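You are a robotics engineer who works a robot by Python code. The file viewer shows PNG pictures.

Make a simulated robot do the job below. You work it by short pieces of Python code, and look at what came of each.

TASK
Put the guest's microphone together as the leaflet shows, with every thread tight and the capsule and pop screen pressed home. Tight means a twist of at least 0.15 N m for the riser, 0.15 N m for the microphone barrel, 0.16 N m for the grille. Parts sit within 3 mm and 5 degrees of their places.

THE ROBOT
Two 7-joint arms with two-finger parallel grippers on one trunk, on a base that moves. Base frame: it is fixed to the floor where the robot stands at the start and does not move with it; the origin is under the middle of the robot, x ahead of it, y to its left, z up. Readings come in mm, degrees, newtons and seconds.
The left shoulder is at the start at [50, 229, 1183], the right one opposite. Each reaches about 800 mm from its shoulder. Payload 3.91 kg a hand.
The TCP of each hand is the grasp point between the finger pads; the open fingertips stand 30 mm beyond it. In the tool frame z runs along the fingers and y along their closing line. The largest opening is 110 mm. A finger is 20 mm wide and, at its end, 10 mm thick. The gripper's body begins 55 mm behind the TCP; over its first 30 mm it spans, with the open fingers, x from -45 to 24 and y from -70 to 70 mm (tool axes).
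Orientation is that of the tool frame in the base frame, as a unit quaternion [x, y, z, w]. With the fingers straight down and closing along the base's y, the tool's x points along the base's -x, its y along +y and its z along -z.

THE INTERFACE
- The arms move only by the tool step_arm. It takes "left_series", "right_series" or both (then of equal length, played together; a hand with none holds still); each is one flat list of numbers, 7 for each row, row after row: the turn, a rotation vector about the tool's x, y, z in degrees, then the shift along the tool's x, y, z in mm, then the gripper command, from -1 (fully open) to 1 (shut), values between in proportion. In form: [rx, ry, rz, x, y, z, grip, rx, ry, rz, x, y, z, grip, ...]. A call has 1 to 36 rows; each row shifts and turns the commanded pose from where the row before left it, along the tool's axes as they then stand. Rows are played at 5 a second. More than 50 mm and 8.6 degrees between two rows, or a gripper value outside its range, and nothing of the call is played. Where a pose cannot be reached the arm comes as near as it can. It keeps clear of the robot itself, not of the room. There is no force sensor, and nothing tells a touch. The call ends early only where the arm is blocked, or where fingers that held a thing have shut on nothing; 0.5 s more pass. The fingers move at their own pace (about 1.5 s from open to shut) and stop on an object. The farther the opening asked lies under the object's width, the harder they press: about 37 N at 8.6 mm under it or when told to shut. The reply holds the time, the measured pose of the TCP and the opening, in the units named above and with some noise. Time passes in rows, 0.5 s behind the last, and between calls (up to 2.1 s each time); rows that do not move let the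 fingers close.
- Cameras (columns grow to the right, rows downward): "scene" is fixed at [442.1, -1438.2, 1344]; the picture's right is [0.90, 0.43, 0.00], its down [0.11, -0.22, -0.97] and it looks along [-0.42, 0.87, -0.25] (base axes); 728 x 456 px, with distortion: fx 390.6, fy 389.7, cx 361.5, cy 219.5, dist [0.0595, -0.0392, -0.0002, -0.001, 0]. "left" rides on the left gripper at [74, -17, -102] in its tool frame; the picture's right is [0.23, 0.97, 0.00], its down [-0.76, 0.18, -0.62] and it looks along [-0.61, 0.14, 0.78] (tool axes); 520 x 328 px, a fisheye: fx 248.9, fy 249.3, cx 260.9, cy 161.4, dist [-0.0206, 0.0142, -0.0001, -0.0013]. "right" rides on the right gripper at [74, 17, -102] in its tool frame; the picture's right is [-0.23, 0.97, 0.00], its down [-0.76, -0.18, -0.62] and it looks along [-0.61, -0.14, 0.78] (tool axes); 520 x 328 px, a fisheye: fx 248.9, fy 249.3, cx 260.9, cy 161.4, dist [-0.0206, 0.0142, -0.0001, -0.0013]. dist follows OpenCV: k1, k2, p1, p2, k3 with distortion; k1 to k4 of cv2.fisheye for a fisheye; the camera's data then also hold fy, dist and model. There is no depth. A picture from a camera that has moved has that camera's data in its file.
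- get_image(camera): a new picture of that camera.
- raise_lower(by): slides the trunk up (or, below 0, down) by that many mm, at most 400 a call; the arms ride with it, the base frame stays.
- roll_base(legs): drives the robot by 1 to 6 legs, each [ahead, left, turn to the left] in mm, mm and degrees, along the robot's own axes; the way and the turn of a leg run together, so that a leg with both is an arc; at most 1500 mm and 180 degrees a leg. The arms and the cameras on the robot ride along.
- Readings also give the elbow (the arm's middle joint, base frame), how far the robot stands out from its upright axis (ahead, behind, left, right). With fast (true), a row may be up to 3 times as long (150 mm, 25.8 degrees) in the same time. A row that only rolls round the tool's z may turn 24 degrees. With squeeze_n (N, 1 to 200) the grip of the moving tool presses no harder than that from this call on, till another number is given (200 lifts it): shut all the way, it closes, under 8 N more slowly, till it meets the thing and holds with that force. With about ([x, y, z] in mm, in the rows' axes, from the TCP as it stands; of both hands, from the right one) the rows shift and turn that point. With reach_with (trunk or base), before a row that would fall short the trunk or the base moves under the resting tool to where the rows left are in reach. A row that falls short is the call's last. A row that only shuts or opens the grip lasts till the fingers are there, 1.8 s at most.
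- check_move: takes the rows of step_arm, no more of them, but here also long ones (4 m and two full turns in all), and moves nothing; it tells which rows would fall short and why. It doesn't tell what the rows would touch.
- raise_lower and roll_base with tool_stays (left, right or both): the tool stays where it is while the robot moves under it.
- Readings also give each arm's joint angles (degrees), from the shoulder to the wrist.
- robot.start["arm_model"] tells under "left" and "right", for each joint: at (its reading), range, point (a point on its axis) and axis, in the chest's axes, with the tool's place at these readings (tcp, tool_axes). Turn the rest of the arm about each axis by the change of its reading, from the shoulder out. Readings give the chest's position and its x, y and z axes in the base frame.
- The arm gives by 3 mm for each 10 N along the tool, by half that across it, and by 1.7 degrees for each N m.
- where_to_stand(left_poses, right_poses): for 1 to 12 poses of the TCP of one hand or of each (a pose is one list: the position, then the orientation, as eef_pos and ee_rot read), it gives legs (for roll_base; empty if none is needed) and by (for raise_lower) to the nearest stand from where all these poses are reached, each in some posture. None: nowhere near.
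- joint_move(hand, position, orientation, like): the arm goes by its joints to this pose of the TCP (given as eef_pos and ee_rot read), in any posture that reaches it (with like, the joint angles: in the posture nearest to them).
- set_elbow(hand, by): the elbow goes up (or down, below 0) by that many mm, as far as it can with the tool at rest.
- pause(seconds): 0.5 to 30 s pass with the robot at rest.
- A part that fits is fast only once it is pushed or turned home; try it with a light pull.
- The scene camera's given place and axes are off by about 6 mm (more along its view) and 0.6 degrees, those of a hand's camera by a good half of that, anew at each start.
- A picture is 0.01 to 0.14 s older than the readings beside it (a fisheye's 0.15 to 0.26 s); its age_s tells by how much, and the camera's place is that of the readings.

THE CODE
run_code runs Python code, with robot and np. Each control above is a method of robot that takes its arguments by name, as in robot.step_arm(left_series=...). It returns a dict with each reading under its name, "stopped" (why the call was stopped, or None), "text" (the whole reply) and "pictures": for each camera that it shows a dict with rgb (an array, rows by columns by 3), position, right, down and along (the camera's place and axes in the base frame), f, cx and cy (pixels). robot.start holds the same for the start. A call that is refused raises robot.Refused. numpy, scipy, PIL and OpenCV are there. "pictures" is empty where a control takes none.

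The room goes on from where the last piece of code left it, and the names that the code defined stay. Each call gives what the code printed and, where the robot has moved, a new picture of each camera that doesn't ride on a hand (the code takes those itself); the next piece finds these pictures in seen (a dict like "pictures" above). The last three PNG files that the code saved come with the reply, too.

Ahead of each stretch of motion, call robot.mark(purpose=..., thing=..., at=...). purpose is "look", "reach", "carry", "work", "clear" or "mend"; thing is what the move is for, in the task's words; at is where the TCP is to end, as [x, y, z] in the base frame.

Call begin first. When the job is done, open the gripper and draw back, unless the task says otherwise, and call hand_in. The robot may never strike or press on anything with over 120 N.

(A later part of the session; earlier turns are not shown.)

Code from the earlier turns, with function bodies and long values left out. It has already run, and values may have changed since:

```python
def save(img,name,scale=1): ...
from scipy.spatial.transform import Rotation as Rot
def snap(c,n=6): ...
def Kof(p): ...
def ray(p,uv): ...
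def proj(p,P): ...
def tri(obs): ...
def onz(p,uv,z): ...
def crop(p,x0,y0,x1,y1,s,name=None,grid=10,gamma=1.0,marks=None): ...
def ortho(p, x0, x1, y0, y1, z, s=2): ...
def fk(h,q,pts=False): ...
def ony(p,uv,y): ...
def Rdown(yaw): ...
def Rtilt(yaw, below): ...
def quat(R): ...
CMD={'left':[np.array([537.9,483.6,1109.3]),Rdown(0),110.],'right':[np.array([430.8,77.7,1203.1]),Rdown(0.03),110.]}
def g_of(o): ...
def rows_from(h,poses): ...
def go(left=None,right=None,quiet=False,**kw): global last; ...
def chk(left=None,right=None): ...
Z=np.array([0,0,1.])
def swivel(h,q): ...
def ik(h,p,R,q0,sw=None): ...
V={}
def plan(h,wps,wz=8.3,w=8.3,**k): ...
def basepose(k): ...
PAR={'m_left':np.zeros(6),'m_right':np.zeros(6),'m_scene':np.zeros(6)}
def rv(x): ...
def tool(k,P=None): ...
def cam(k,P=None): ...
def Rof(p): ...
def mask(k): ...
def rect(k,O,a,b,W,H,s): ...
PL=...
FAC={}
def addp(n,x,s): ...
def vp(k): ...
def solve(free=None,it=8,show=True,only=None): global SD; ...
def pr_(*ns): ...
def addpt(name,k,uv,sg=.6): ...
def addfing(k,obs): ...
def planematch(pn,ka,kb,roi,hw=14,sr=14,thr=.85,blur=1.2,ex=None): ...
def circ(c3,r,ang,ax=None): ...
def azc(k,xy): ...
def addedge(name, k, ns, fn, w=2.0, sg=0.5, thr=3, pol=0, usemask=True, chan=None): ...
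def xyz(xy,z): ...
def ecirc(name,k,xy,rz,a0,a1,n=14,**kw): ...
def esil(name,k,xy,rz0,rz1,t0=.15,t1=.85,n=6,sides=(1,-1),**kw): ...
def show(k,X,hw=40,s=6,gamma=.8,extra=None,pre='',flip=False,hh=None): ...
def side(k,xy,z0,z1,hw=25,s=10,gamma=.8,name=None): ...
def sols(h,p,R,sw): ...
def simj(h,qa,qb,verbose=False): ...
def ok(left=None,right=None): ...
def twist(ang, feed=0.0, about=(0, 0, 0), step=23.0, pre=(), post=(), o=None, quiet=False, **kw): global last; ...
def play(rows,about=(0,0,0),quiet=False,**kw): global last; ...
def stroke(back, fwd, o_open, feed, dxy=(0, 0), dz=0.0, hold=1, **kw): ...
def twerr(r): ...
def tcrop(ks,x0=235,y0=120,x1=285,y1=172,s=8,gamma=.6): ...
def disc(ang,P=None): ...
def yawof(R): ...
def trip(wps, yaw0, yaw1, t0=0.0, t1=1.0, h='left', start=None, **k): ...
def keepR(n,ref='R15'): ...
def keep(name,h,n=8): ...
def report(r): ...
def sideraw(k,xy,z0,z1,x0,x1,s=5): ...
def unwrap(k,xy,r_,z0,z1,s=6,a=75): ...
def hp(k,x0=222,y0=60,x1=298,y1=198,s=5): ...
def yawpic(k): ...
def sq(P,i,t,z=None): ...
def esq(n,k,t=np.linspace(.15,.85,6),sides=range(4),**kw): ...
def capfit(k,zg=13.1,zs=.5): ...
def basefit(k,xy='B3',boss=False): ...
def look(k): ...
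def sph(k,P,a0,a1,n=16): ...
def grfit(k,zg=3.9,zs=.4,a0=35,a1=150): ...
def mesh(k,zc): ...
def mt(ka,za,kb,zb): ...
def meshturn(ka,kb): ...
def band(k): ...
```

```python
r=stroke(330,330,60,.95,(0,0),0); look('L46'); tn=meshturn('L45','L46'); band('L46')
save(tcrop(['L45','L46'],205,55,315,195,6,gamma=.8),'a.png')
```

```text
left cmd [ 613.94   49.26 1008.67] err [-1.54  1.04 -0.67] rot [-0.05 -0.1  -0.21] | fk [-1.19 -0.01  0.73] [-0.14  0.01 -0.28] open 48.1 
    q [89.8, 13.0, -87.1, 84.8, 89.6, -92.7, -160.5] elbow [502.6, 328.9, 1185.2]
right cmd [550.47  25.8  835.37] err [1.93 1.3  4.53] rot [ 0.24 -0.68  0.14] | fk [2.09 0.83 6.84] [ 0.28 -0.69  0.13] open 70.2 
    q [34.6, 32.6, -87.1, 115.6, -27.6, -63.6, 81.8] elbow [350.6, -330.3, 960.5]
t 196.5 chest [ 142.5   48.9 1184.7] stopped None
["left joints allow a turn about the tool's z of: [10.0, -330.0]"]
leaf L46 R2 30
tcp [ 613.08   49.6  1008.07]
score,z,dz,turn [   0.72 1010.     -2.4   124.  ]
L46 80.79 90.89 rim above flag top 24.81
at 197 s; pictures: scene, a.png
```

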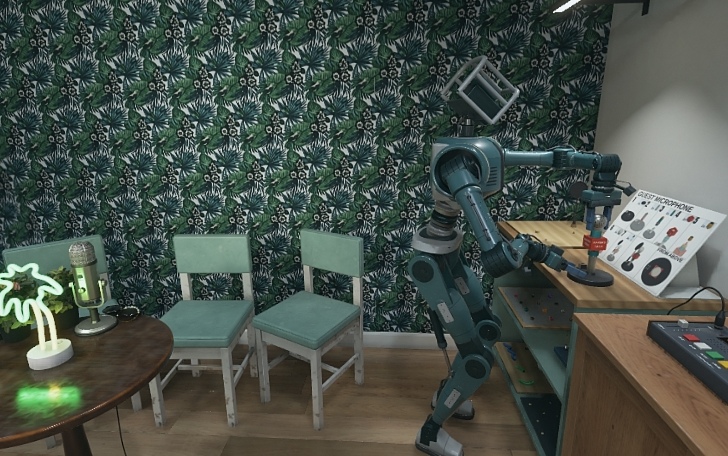

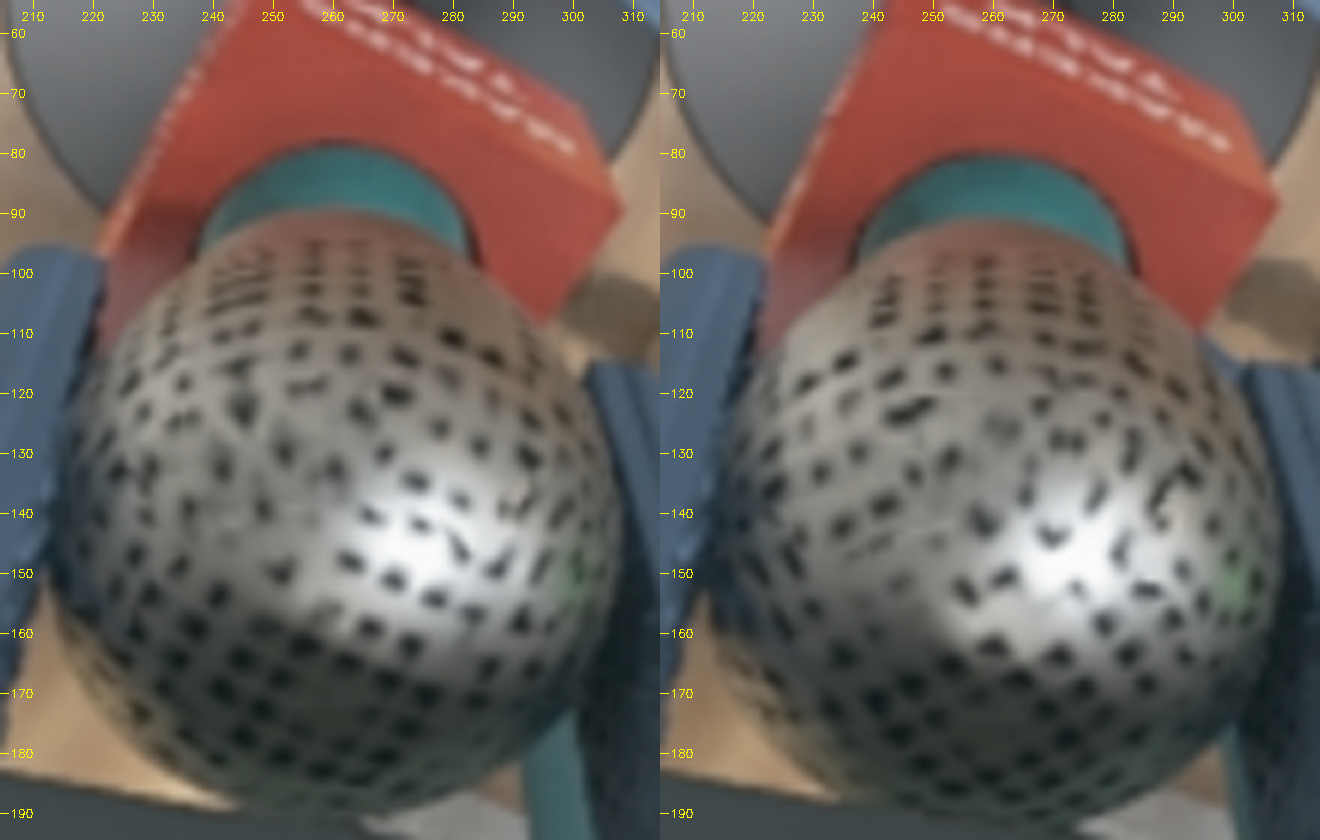

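```python
r=play([[0,0,0,0,0,0,1]]+[[0,0,.6,0,0,0,1]]*5+[[0,0,0,0,0,0,1]]*2,squeeze_n=20); yawpic('L47'); tn=meshturn('L46','L47')
for k in ['L41','L42','L46']: print(k,Rot.from_matrix(tool(k)[1]@V[k]['cmd'][1].T).as_rotvec(degrees=True))
X0=np.array([598,728,830.])
save(np.hstack([show('L16',X0+20*Z,60,6,gamma=.55,pre=None),show('L29',X0+20*Z,60,6,gamma=.55,pre=None)]),'a.png')
im,m=rect('L6',*PL['leaf'][0][:3],2200,1600,.2); im2,m=rect('L13',*PL['leaf'][0][:3],2200,1600,.2); save(np.hstack([im[980:1550,1540:2120],im2[980:1550,1540:2120]]),'b.png',1.3)
save(np.hstack([ortho(cam(k),572,610,80,118,833,10) for k in ['L13','L14','L23','L30']]),'c.png')
```

```text
left cmd [ 613.94   49.26 1008.67] err [-1.24  0.54 -0.67] rot [-0.26  0.    1.  ] | fk [-0.96 -0.11  0.55] [-0.23  0.09  0.82] open 48.1 
    q [89.7, 13.0, -87.0, 84.7, 89.6, -92.7, -162.5] elbow [501.0, 328.5, 1181.1]
right cmd [550.47  25.8  835.37] err [1.93 1.3  4.53] rot [ 0.24 -0.68  0.14] | fk [1.99 1.15 6.88] [ 0.33 -0.69  0.22] open 70.2 
    q [34.6, 32.6, -87.1, 115.6, -27.6, -63.5, 81.8] elbow [350.6, -330.3, 960.5]
t 198.2 chest [ 142.5   48.7 1184.7] stopped None
["left joints allow a turn about the tool's z of: [0.0, -330.0]"]
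leaf L47 R2 29
by picture [-0.31  0.01  0.81]
score,z,dz,turn [   0.98 1010.      0.4     0.  ]
L41 [ 0.07  0.04 -0.25]
L42 [-0.02 -0.03  2.13]
L46 [-0.13 -0.04 -0.31]
at 198 s; pictures: scene, a.png, b.png, c.png
```

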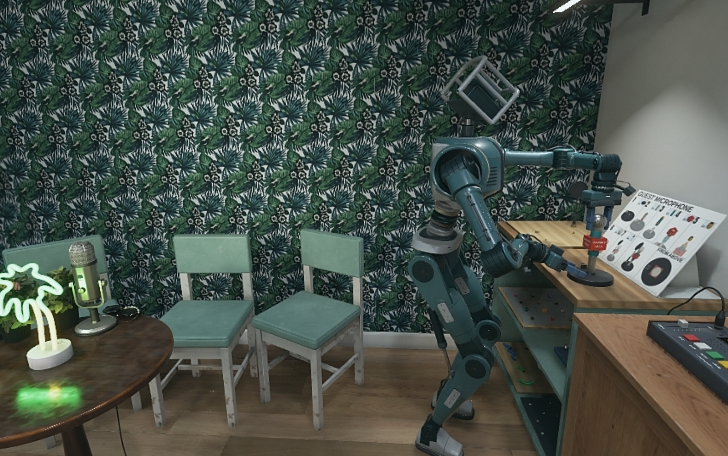

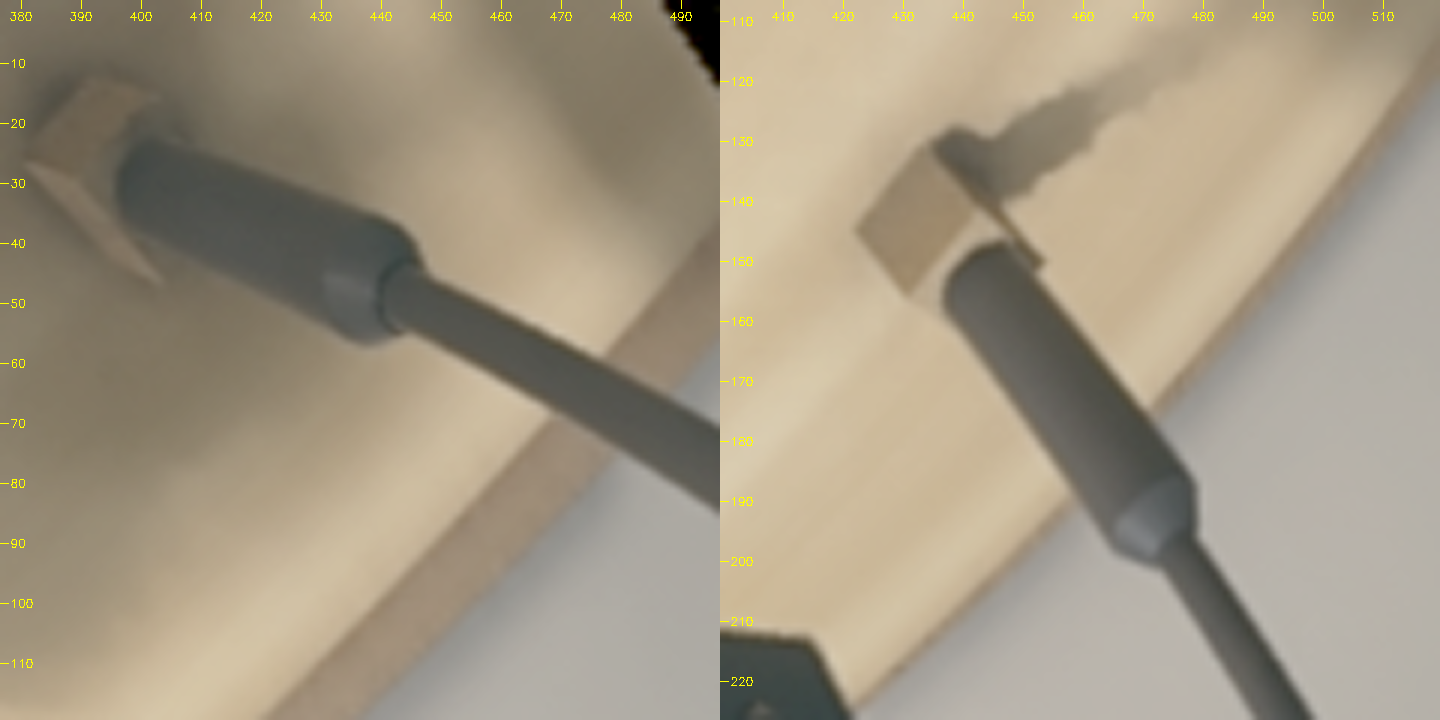

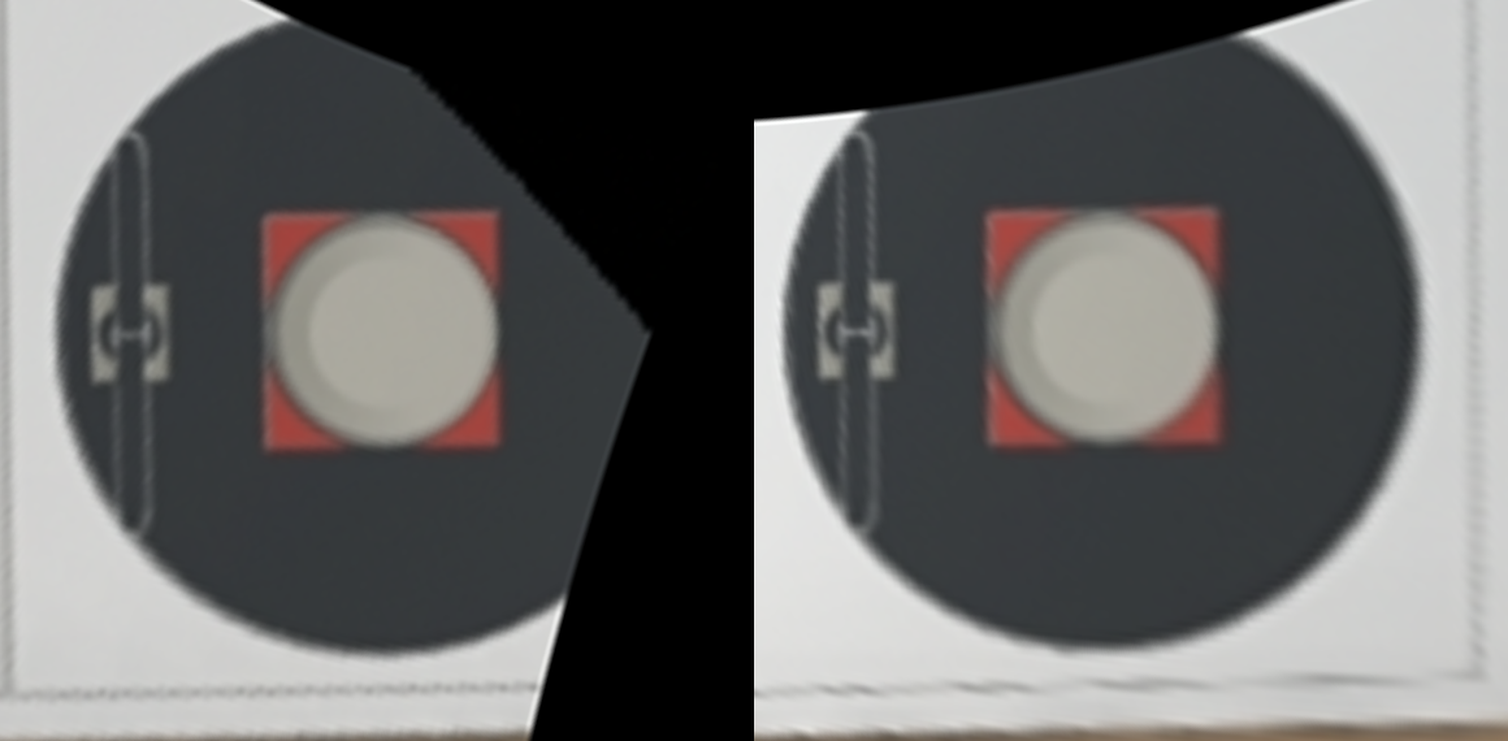

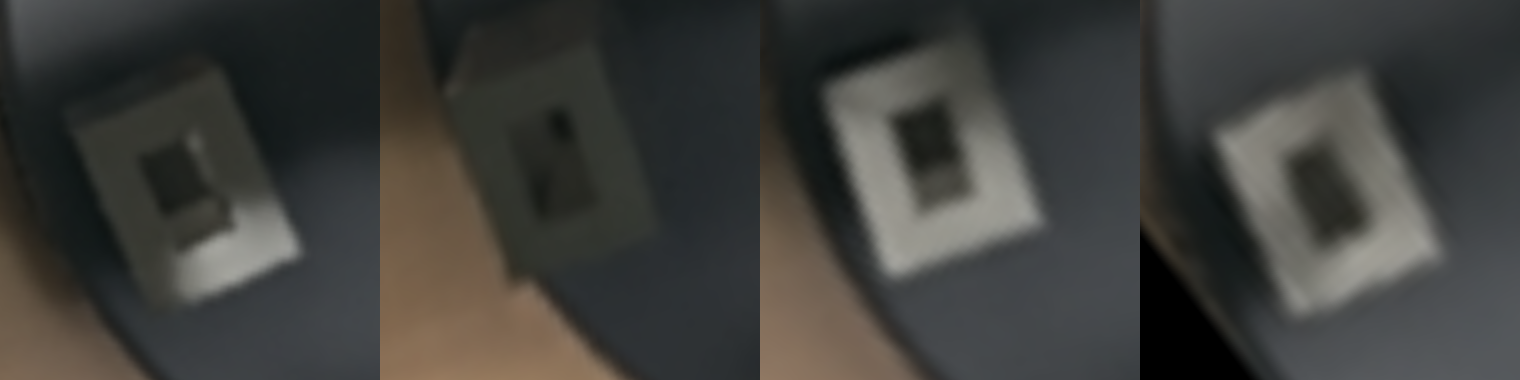

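```python
for n in [k for k in FAC if k.startswith('PD')]: FAC.pop(n)
X,_=tri([(cam('L16'),np.array([443,49.])),(cam('L29'),np.array([475.5,198])),(cam('L1'),np.array([387,116.5]))]); print(X,_)
print('holder',onz(cam('L29'),[(422,145),(434.5,130)],810.3),onz(cam('L16'),[(380,26),(391,12)],810.3))
for o in [dict(L29=(430.7,156.3),L16=(390,29.5)),dict(L29=(422,145),L16=(380,26))]: print(tri([(cam(k),np.array(uv)) for k,uv in o.items()]))
# pop screen pose: sleeve foot x,y,z, tilt about x,y, yaw
addp('PP',[X[0],X[1],826,0,0,25],[5,5,3,2,2,20]); addp('PDIM',[7,3,42,173,42.5],[1,1,5,10,3]) # sleeve r, rod r, sleeve length, disc height, disc r
def ppose(n): P=PAR[n]; return P[:3],rv([P[3],P[4],0])@rv([0,0,P[5]])
def psil(n,k,which,h0,h1,m=8,sides=(1,-1),**kw):
    for s in sides:
        def fn(s=s):
            O,R=ppose(n); Q=O+np.linspace(h0,h1,m)[:,None]*R[:,2]; d=Q-cam(k)['position']; e=np.cross(d,R[:,2]); e/=np.linalg.norm(e,axis=1)[:,None]; return Q+s*e*PAR['PDIM'][which]
        addedge(f'{n}s{which}{s}',k,[n,'PDIM'],fn,**kw)
def pfoot(n,k,**kw):
    az=azc(k,PAR[n]); addedge(n+'foot',k,[n,'PDIM'],lambda:circ(PAR[n][:3],PAR['PDIM'][0],az+np.linspace(-70,70,9)),**kw)
def pdisc(n,k,a0,a1,m=24,tag='',**kw):
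    def fn():
        O,R=ppose(n); a=np.radians(np.linspace(a0,a1,m))[:,None]; rad=np.cos(a)*R[:,0]+np.sin(a)*R[:,2]; t=-np.sin(a)*R[:,0]+np.cos(a)*R[:,2]; Q=O+PAR['PDIM'][3]*R[:,2]+(PAR['PDIM'][4]-3.5)*rad
        e=np.cross(Q-cam(k)['position'],t); e/=np.linalg.norm(e,axis=1)[:,None]; e*=np.sign((e*rad).sum(1))[:,None]; return Q+3.5*e
    addedge(n+'disc'+tag,k,[n,'PDIM'],fn,**kw)
for w in (3,1.5):
    for k in ['L16','L29','L1']:
        psil('PP',k,0,6,36,w=w if k!='L1' else 1.5,usemask=False); pfoot('PP',k,w=w,usemask=False); psil('PP',k,1,52,90 if k!='L1' else 115,w=1.5,usemask=False)
    solve(['PP','PDIM'],show=False,it=3)
for w in (6,3,1.5):
    pdisc('PP','L1',-60,240,w=w,usemask=False); pdisc('PP','S0',-60,240,w=1.5,sg=1); solve(['PP','PDIM'],show=False,it=4)
pr_('PP','PDIM'); O,R=ppose('PP'); print(O+R[:,2]*PAR['PDIM'][3])
save(np.hstack([show('L16',O+30*Z,60,4,gamma=.55,pre='PP'),show('L29',O+30*Z,60,4,gamma=.55,pre='PP'),show('L1',O+140*Z,60,4,gamma=.55,pre='PP')]),'a.png')
```

```text
[588.77 713.34 877.37] [-0.12 -0.28 -0.3   0.04  0.39  1.15]
holder [[584.57 702.81 810.3 ]
 [578.71 718.89 810.3 ]] [[583.76 703.39 810.3 ]
 [576.82 717.36 810.3 ]]
(array([583.72, 703.3 , 826.9 ]), array([ 0.78, -0.08, -0.68,  0.12]))
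(array([583.33, 702.77, 811.51]), array([ 0.21, -0.03, -0.19,  0.03]))
PP [588.7  713.53 827.64  -0.14   0.14  23.91] +- [0.15 0.13 0.25 0.13 0.12 0.52]
PDIM [  6.59   2.97  42.   172.05  42.51] +- [0.06 0.05 5.   0.51 0.26]
[589.11 713.94 999.69]
at 198 s; pictures: a.png
```

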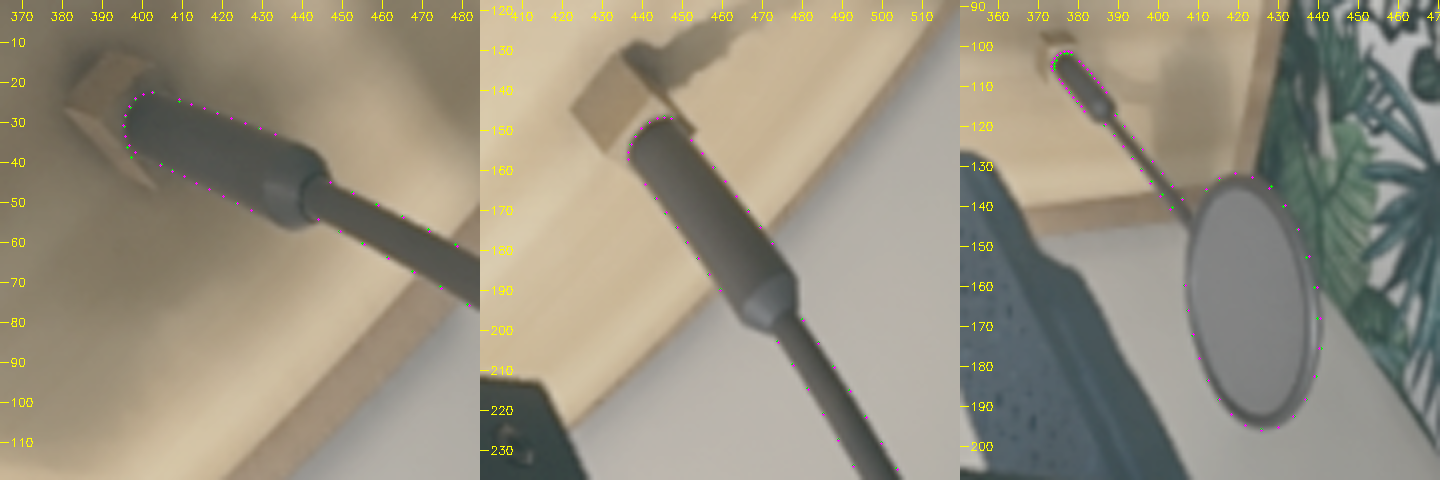

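```python
p0,Rl,_=CMD['left']; x0=p0*[1,1,0]; y0=yawof(Rl)-360; print(y0)
xp=np.array([589-1.2,713.8-1.8,0]); ud=rv([0,0,23.9])[:,0]
t1=trip([(x0+1072*Z,62,26),(x0+1075*Z+[-10,55,0],56),(xp-90*ud+1068*Z,36),(xp+1026.5*Z,36,22)],y0,24.2,0,.85,start=[p0,Rl,62])
xs=np.r_[PAR['SK'][:2],0]+[1.2,-.6,0]
t2=trip([(xp+1056*Z,0,10),(xp+1076*Z+[-12,-35,0],0,25),(xs+1076*Z+[0,30,0],0),(xs+1054*Z,0,14)],24.2,24.2,start=t1[-1])
print(len(t1),len(t2),ok(t1[:36]),ok(t1[2::3]+[t1[-1]]+t2[::2]+t2[-1:]))
```

```text
-234.99999999999994
36 23 True True
at 198 s; pictures: scene
```

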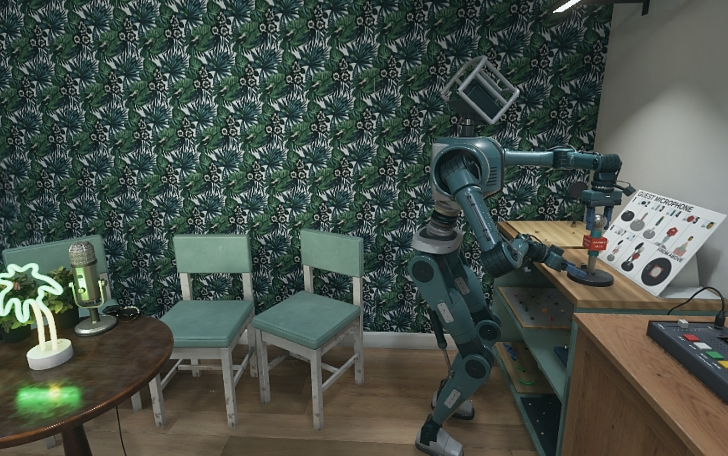

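```python
t1=trip([(x0+1072*Z,62,26),(x0+1075*Z+[-10,55,0],56),(xp-75*ud+1070*Z,36)],y0,24.2,0,.97,start=[p0,Rl,62]); print(len(t1))
if ok(t1):
    robot.mark(purpose='reach',thing='pop screen',at=[589,714,1027])
    r=go(left=[(p0,Rl,62)]+t1+t1[-1:]*2); keep('L48','left'); save(V['L48']['rgb'],'left.png',2.5); vp('L48')
    k='L48'
    for w in (3,1.5):
        psil('PP',k,0,6,36,w=w,usemask=False); pfoot('PP',k,w=w,usemask=False); psil('PP',k,1,55,120,w=w,usemask=False); solve(['PP','PDIM','v_L48'],show=False,it=3)
    pr_('PP','PDIM','v_L48'); O,R=ppose('PP'); T,Rt=tool(k); print(Rt.T@(O+R[:,2]*172-T),T-CMD['left'][0],yawof(Rt))
    a=np.radians(np.arange(0,360,10))[:,None]
    save(show(k,O+130*Z,45,5,hh=95,gamma=.6,pre='PP',extra=[O+172*R[:,2]+39*(np.cos(a)*R[:,0]+np.sin(a)*R[:,2])+s*3.5*R[:,1] for s in(1,-1)]),'a.png')
```

```text
32
left cmd [ 519.23  681.61 1070.  ] err [3.37 1.59 0.6 ] rot [-0.14  0.09 -0.43] | fk [2.97 0.69 1.59] [-0.15  0.01 -0.53] open 37.6 
    q [93.1, 83.6, -78.3, 68.3, 84.9, -103.9, 7.8] elbow [245.1, 584.2, 1187.1]
right cmd [550.47  25.8  835.37] err [1.53 0.6  4.23] rot [ 0.24 -0.68  0.14] | fk [2.09 0.83 6.64] [ 0.28 -0.69  0.13] open 70.2 
    q [34.6, 32.6, -87.1, 115.6, -27.6, -63.6, 81.8] elbow [350.6, -330.3, 960.5]
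t 205.6 chest [ 142.8   48.9 1184.5] stopped None
PP [588.74 713.53 827.6   -0.16   0.12  23.87] +- [0.14 0.12 0.25 0.12 0.12 0.52]
PDIM [  6.55   2.97  42.   172.06  42.51] +- [0.06 0.05 5.   0.51 0.26]
v_L48 [-0.45 -0.54 -0.23 -0.03  0.07 -0.01] +- [0.32 0.26 0.43 0.06 0.06 0.07]
[-74.46   2.07  70.71] [2.65 0.81 0.54] 23.712203398543462
at 206 s; pictures: scene, left.png, a.png
```

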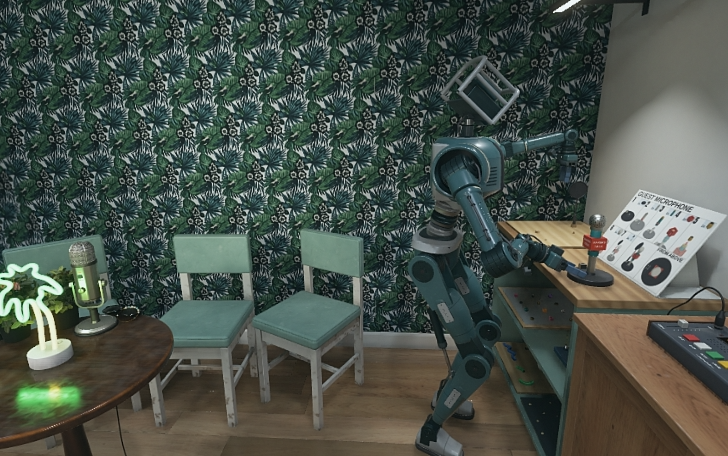

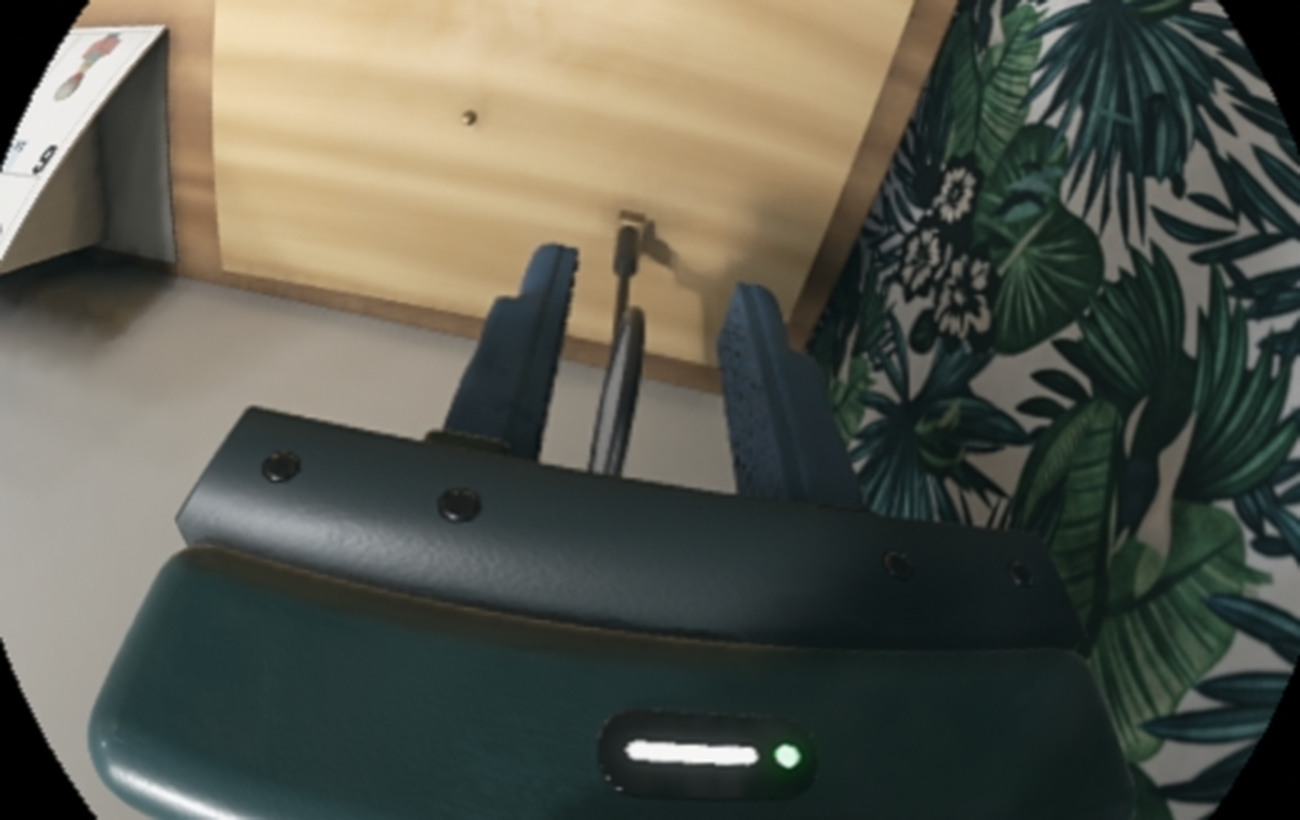

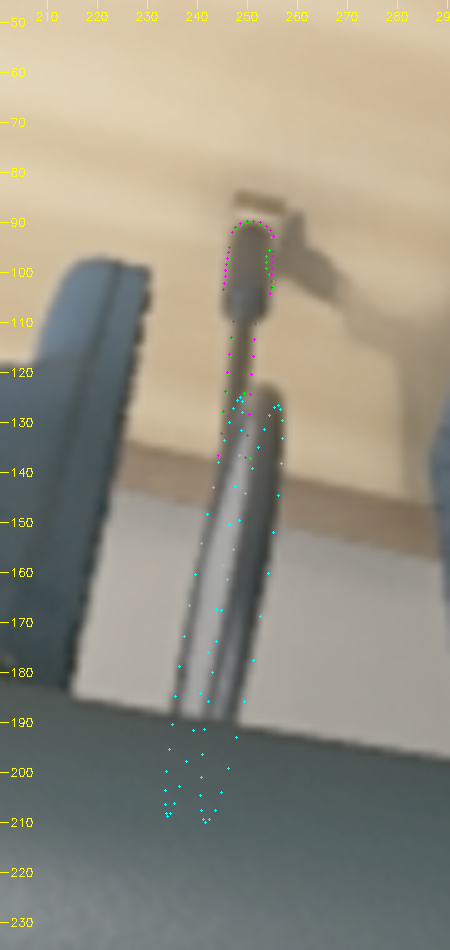

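```python
xp=np.array([589.05-2.5,713.9-.8,0]); Rp=Rdown(23.3)
pl=plan('left',[(xp-50*ud+1058*Z,Rp,34,22),(xp+1026.5*Z,Rp,30,18)])
r=go(left=pl+pl[-1:]*2); keep('L49','left'); k='L49'; vp(k)
for n in [x for x in FAC if x.startswith('PPs1') and x.endswith('L48')]: FAC.pop(n)
for w in (2.5,1.5):
    psil('PP',k,0,6,36,w=w,usemask=False); pfoot('PP',k,w=w,usemask=False); solve(['PP','PDIM','v_L49'],show=False,it=3)
O,R=ppose('PP'); T,Rt=tool(k); print(Rt.T@(O+R[:,2]*172-T),T-CMD['left'][0],yawof(Rt))
save(show(k,O+160*Z,45,6,hh=85,gamma=.6,pre='PP',extra=[O+172*R[:,2]+39*(np.cos(a)*R[:,0]+np.sin(a)*R[:,2])+s*3.5*R[:,1] for s in(1,-1)]),'a.png')
```

```text
left cmd [ 586.55  713.1  1026.5 ] err [3.15 1.9  0.  ] rot [ 0.07  0.25 -0.23] | fk [2.97 0.58 1.37] [ 0.02  0.3  -0.19] open 30.7 
    q [89.7, 65.8, -79.1, 37.5, 81.3, -96.6, -5.7] elbow [339.2, 553.1, 1187.1]
right cmd [550.47  25.8  835.37] err [1.53 0.6  4.23] rot [ 0.24 -0.68  0.14] | fk [2.09 0.83 6.64] [ 0.28 -0.69  0.13] open 70.2 
    q [34.6, 32.6, -87.1, 115.6, -27.6, -63.6, 81.8] elbow [350.6, -330.3, 960.5]
t 207.5 chest [ 142.7   48.9 1184.5] stopped None
[ 0.28  0.44 27.22] [3.04 0.51 0.32] 23.094587014587606
at 208 s; pictures: scene, a.png
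```

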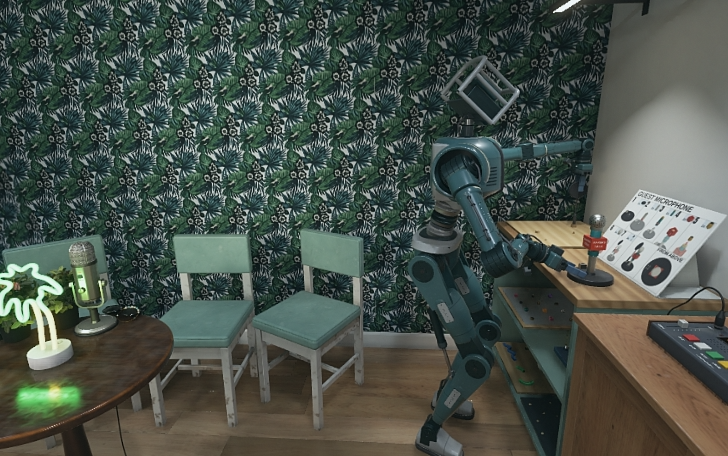

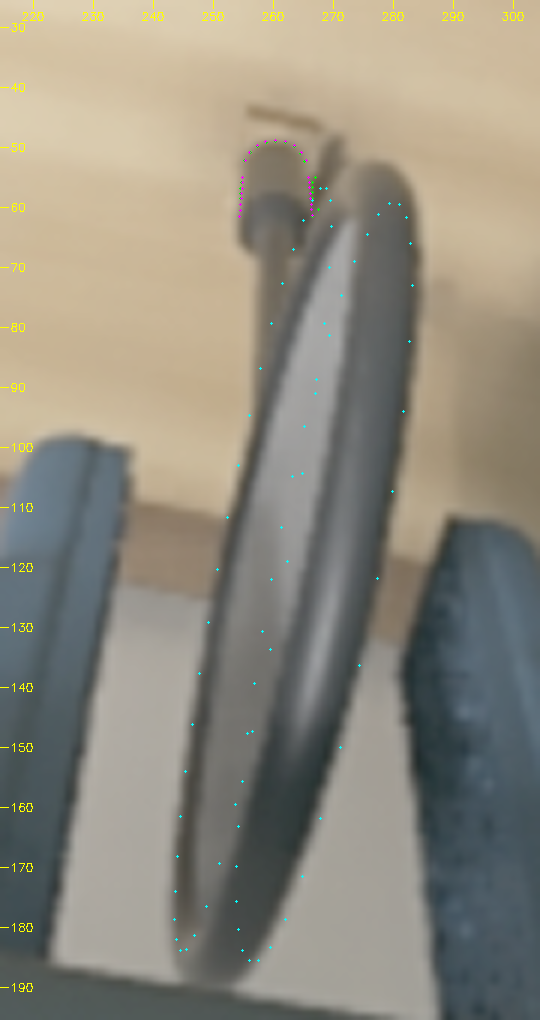

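```python
p0,Rl,_=CMD['left']; p1=p0+Rl@np.array([.3,.4,0]); x1=p1*[1,1,0]
xs=np.r_[PAR['SK'][:2],0]+[1.2,-.5,0]
t2=trip([(x1+1056*Z,0,9),(x1+1076*Z+[-12,-35,0],0,24),(xs+1076*Z+[0,35,0],0,38),(xs+1054*Z,0,12)],23.3,24.2,.25,.8,start=[p1,Rl,0])
if ok([(p1,Rl,0)]+t2):
    r=go(left=[(p1,Rl,18),(p1,Rl,0)],squeeze_n=36); keep('L50','left')
    if 2.5<r['left_opening']<9:
        robot.mark(purpose='carry',thing='pop screen',at=[591,99,1033])
        r=go(left=t2+t2[-1:]*2); look('L51'); keepR('R51'); keep('S51','scene',12); save(V['L51']['rgb'],'left.png',2.5); save(V['R51']['rgb'][::-1,::-1],'right.png',2.5)
        save(np.hstack([tcrop(['L49','L50','L51'],225,30,305,200,5),side('S51',PAR['SK'],800,970,35,s=5)]),'a.png')
```

```text
left cmd [ 586.12  713.35 1026.5 ] err [2.78 0.25 0.8 ] rot [ 0.09  0.14 -0.23] | fk [2.85 0.38 2.11] [ 0.07  0.17 -0.18] open 5.4 
    q [89.7, 66.1, -79.0, 38.0, 81.3, -96.6, -5.5] elbow [338.2, 556.4, 1190.0]
right cmd [550.47  25.8  835.37] err [1.53 0.6  4.23] rot [ 0.24 -0.68  0.14] | fk [2.09 0.83 6.64] [ 0.28 -0.69  0.13] open 70.2 
    q [34.6, 32.6, -87.1, 115.6, -27.6, -63.6, 81.8] elbow [350.6, -330.3, 960.5]
t 208.5 chest [ 142.8   49.  1184.5] stopped None
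left cmd [ 591.88   98.83 1054.  ] err [-2.18  1.27 -1.3 ] rot [ 0.02 -0.11 -0.55] | fk [-0.91  0.43 -0.99] [ 0.04 -0.04 -0.42] open 5.4 
    q [92.8, 22.4, -82.2, 95.4, 93.4, -98.6, 97.2] elbow [488.0, 377.8, 1195.2]
right cmd [550.47  25.8  835.37] err [1.43 0.8  4.23] rot [ 0.24 -0.68  0.14] | fk [2.02 0.76 4.9 ] [ 0.22 -0.7   0.18] open 70.2 
    q [34.8, 32.7, -87.0, 116.1, -27.2, -63.9, 81.4] elbow [351.8, -329.4, 954.1]
t 214.1 chest [ 142.5   49.3 1179.9] stopped None
leaf L51 R2 4
tcp [ 590.51   99.51 1053.13]
at 214 s; pictures: scene, left.png, right.png, a.png
```

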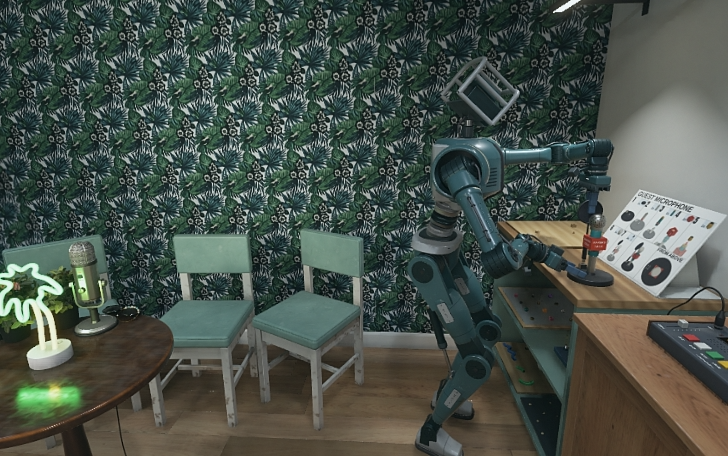

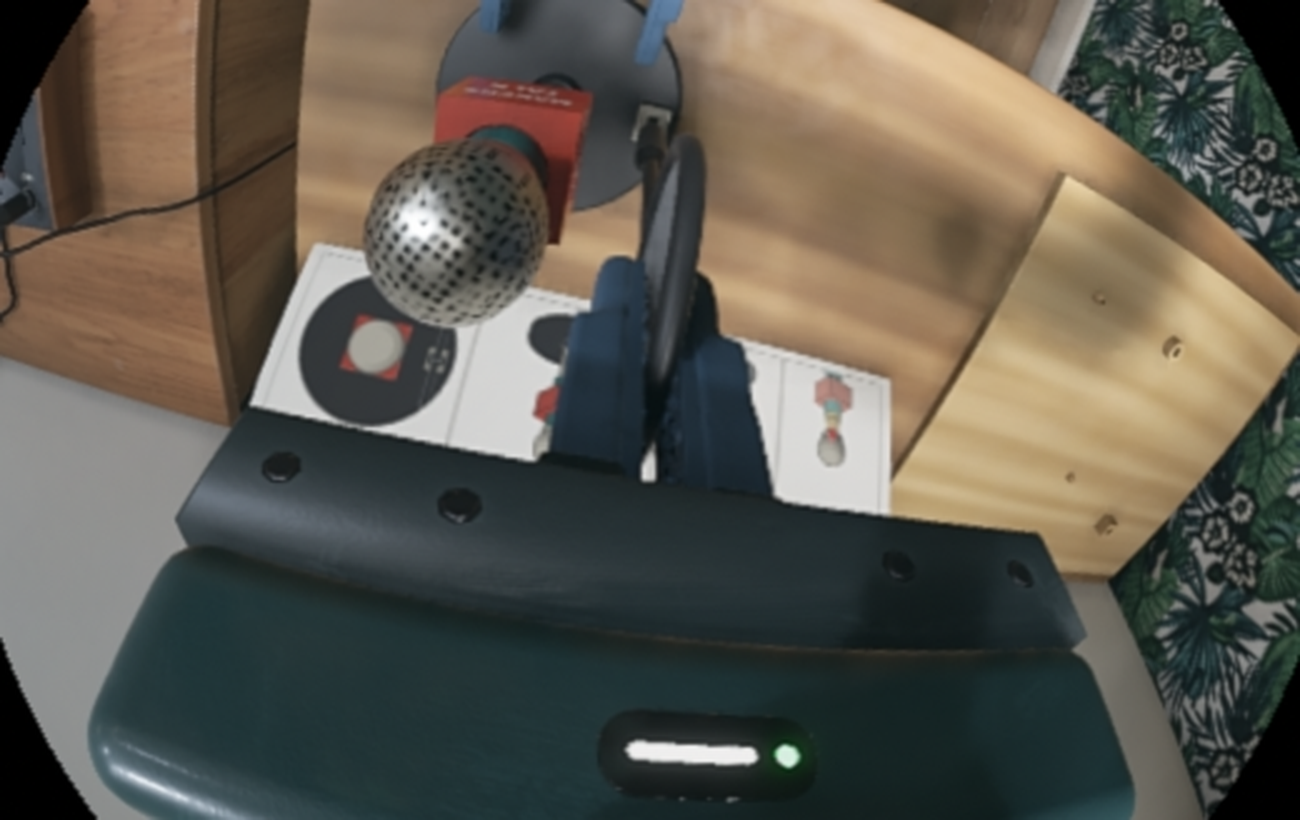

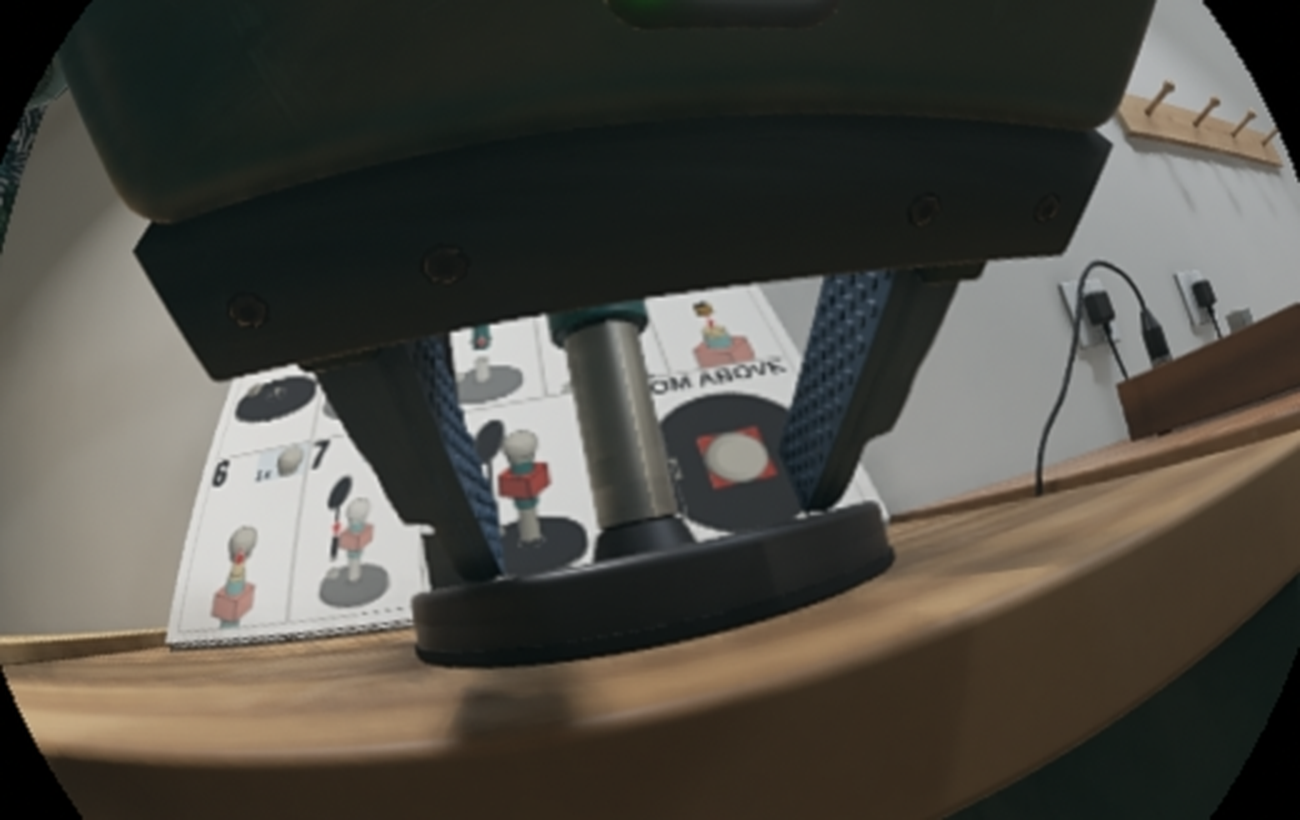

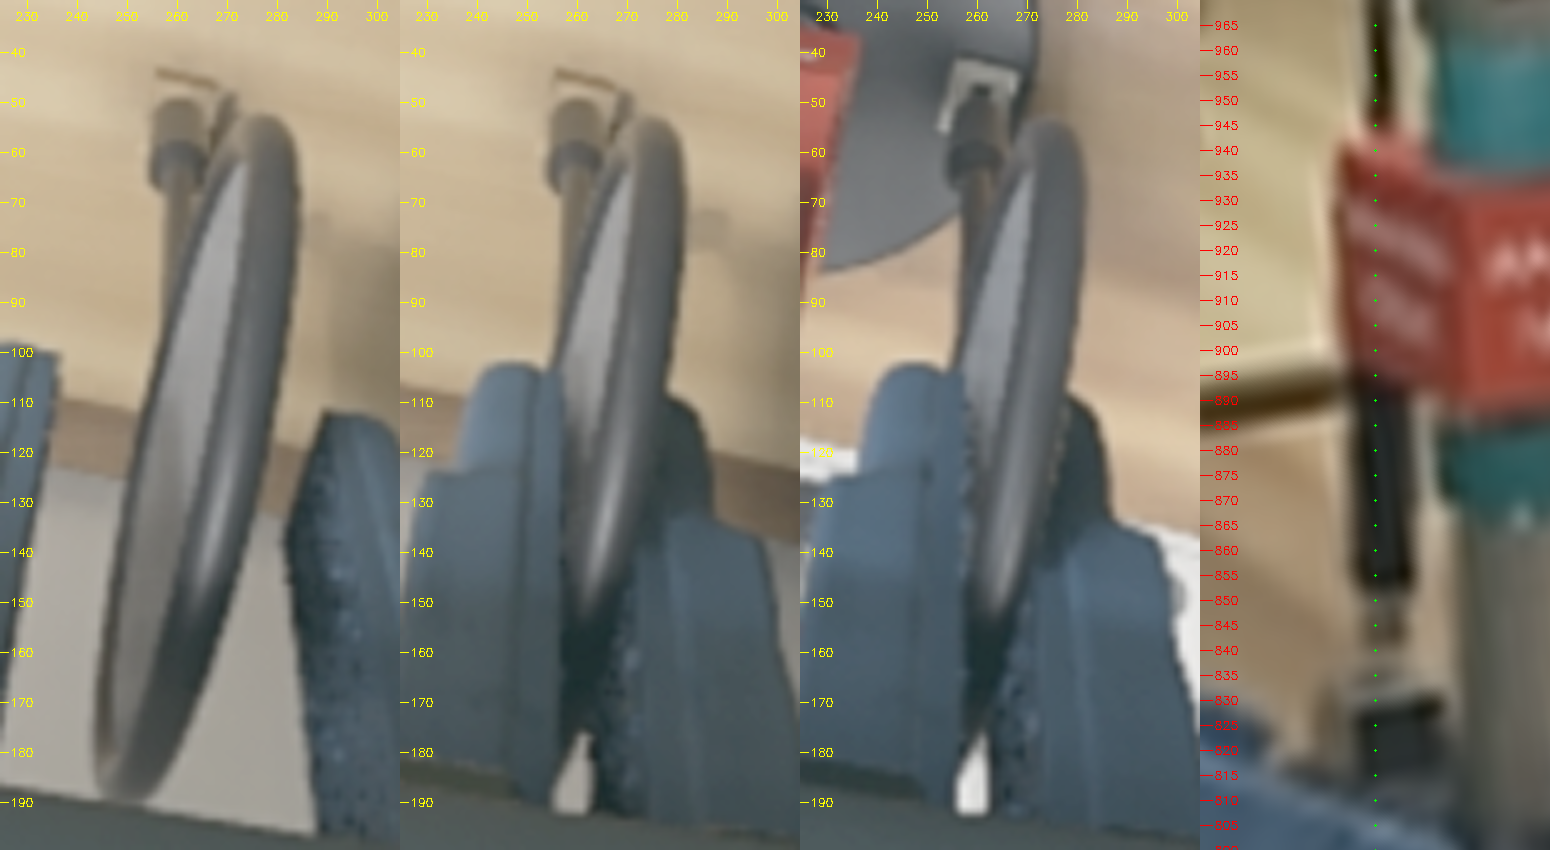

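```python
def popfit(k,ref='L49'):
    T0,R0_=tool(ref); T,Rt=tool(k); O,R=ppose('PP'); O2=T+Rt@R0_.T@(O-T0); R2=Rt@R0_.T@R; n='Q'+k
    addp(n,np.r_[O2,-R2[1,2]*57.3,R2[0,2]*57.3,yawof(Rt)],[2,2,.5,.5,.5,2]); 
    for w in (2,1.2):
        psil(n,k,0,22,42,w=w,usemask=False,m=6); psil(n,k,1,62,85,w=1.2,usemask=False,m=6); pdisc(n,k,125,225,w=2*w,usemask=False); pfoot(n,k,w=1.2,usemask=False); solve([n],show=False,it=3)
    O3,R3=ppose(n); print(k,'predicted foot',O2,'fit',PAR[n],'in tool',Rt.T@(O3-T),'tang tip',O3-12*R3[:,2]); return O3-12*R3[:,2]
vp('L50'); popfit('L49'); popfit('L50'); tip=popfit('L51')
k='L51'; addp('SKc',PAR['SK'],[2,2,.1,1,.1,.1])
for w in (2,1.2):
    esq('SKc',k,w=w,sides=[1],usemask=False,t=np.linspace(.12,.88,8)); esq('SKc',k,w=w,sides=[2],t=np.linspace(.1,.75,8),usemask=False); esq('SKc',k,w=w,sides=[0],t=np.linspace(.65,.92,4),usemask=False); solve(['SKc'],show=False,it=3)
pr_('SKc','SK','SKb'); print('tip - slot',tip-PAR['SKc'][:3])
save(np.hstack([show(k,PAR['SKc'][:3]+20*Z,22,16,gamma=.6),show('L50',PAR['PP'][:3]+5*Z,22,16,gamma=.6)]),'a.png')
```

```text
L49 predicted foot [588.77 713.59 827.6 ] fit [588.95 713.79 827.48   0.06   0.07  22.14] in tool [ -0.48   0.25 199.34] tang tip [588.93 713.81 815.48]
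L50 predicted foot [588.38 714.08 828.53] fit [589.03 714.   828.32   0.22   0.13  22.88] in tool [ -0.81  -0.2  199.43] tang tip [589.01 714.05 816.32]
L51 predicted foot [591.19  99.71 853.91] fit [591.95  99.51 853.77   0.03  -0.16  23.54] in tool [ -0.86  -0.36 199.37] tang tip [591.99  99.51 841.77]
SKc [590.83  99.06 832.99  23.07  10.13   8.22] +- [0.25 0.21 0.1  0.91 0.1  0.09]
SK [590.68  99.33 832.99  23.56  10.13   8.15] +- None
SKb [590.64  99.31 832.99  23.88  10.13   8.18] +- None
tip - slot [1.15 0.45 8.77]
at 214 s; pictures: a.png
```

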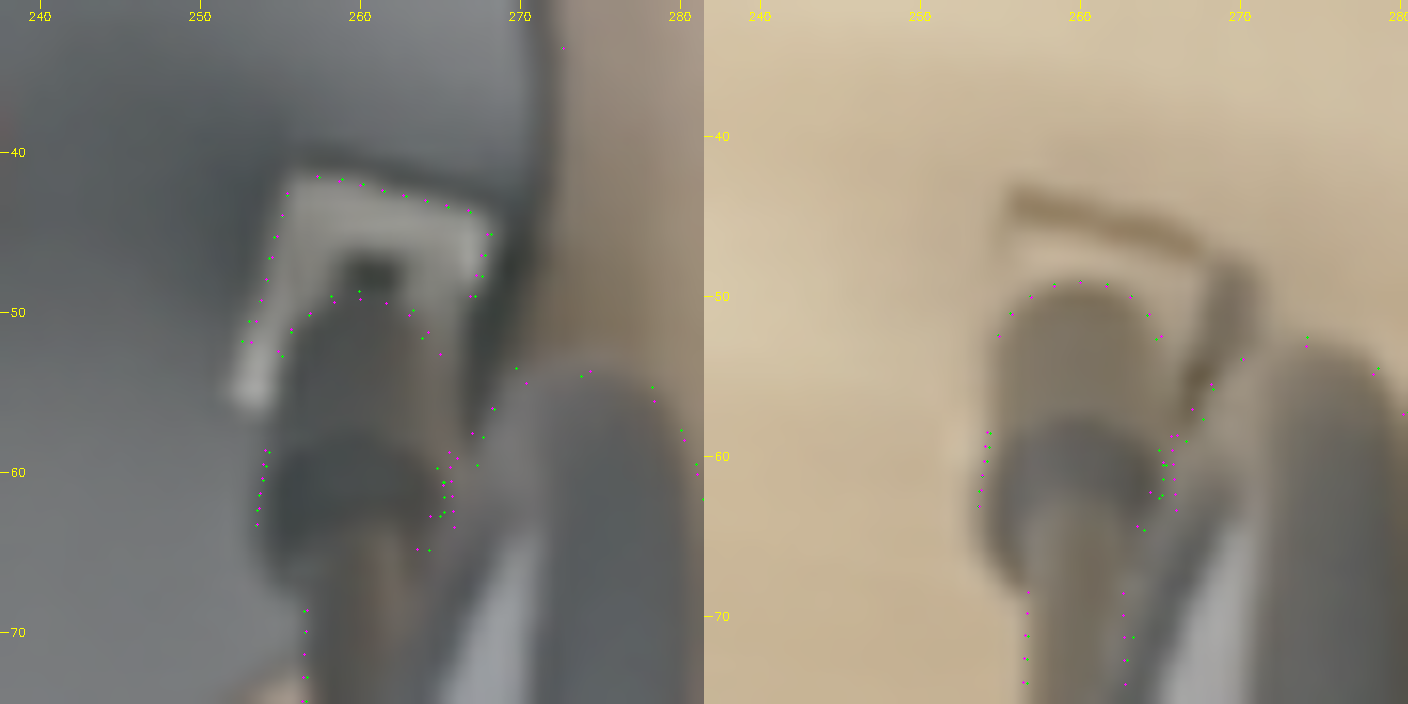

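```python
p0,Rl,_=CMD['left']; p1=p0+[-1.1,-.45,0]
robot.mark(purpose='work',thing='pop screen',at=[590,99,1032])
r=go(left=[(p1-d*Z,Rl,0) for d in (2.5,5,7.5,9.5,11,12.5,12.5)]); look('L52'); tip=popfit('L52')
def sockfit(k):
    n='SK'+k; addp(n,PAR['SK'],[2,2,.1,1,.1,.1])
    for w in (2,1.2):
        esq(n,k,w=w,sides=[1],usemask=False,t=np.linspace(.12,.88,8)); esq(n,k,w=w,sides=[2],t=np.linspace(.1,.75,8),usemask=False); esq(n,k,w=w,sides=[0],t=np.linspace(.65,.92,4),usemask=False); solve([n],show=False,it=3)
    return PAR[n][:3]
print(tip-sockfit('L52')); keep('S52','scene',12)
save(np.hstack([show('L52',PAR['SKc'][:3]+20*Z,22,16,gamma=.6),side('S52',PAR['SK'],802,890,35,s=8)]),'a.png')
```

```text
left cmd [ 590.78   98.38 1041.5 ] err [-0.78  0.72 -1.5 ] rot [-0.11 -0.02 -0.55] | fk [-0.07  0.9  -0.89] [-0.03  0.11 -0.54] open 5.4 
    q [91.5, 22.6, -82.8, 95.8, 92.3, -97.6, 97.1] elbow [484.9, 377.0, 1189.9]
right cmd [550.47  25.8  835.37] err [1.43 0.8  4.23] rot [ 0.24 -0.68  0.14] | fk [2.02 0.76 4.9 ] [ 0.22 -0.7   0.18] open 70.2 
    q [34.8, 32.7, -87.0, 116.1, -27.2, -63.9, 81.4] elbow [350.8, -331.4, 955.9]
t 215.5 chest [ 142.5   49.4 1179.9] stopped None
leaf L52 R2 4
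tcp [ 590.67   99.63 1042.09]
L52 predicted foot [590.9   99.91 842.87] fit [591.44  99.73 842.74   0.09   0.05  23.32] in tool [ -0.66  -0.25 199.35] tang tip [591.43  99.75 830.74]
[ 0.09  0.09 -2.25]
at 216 s; pictures: scene, a.png
```

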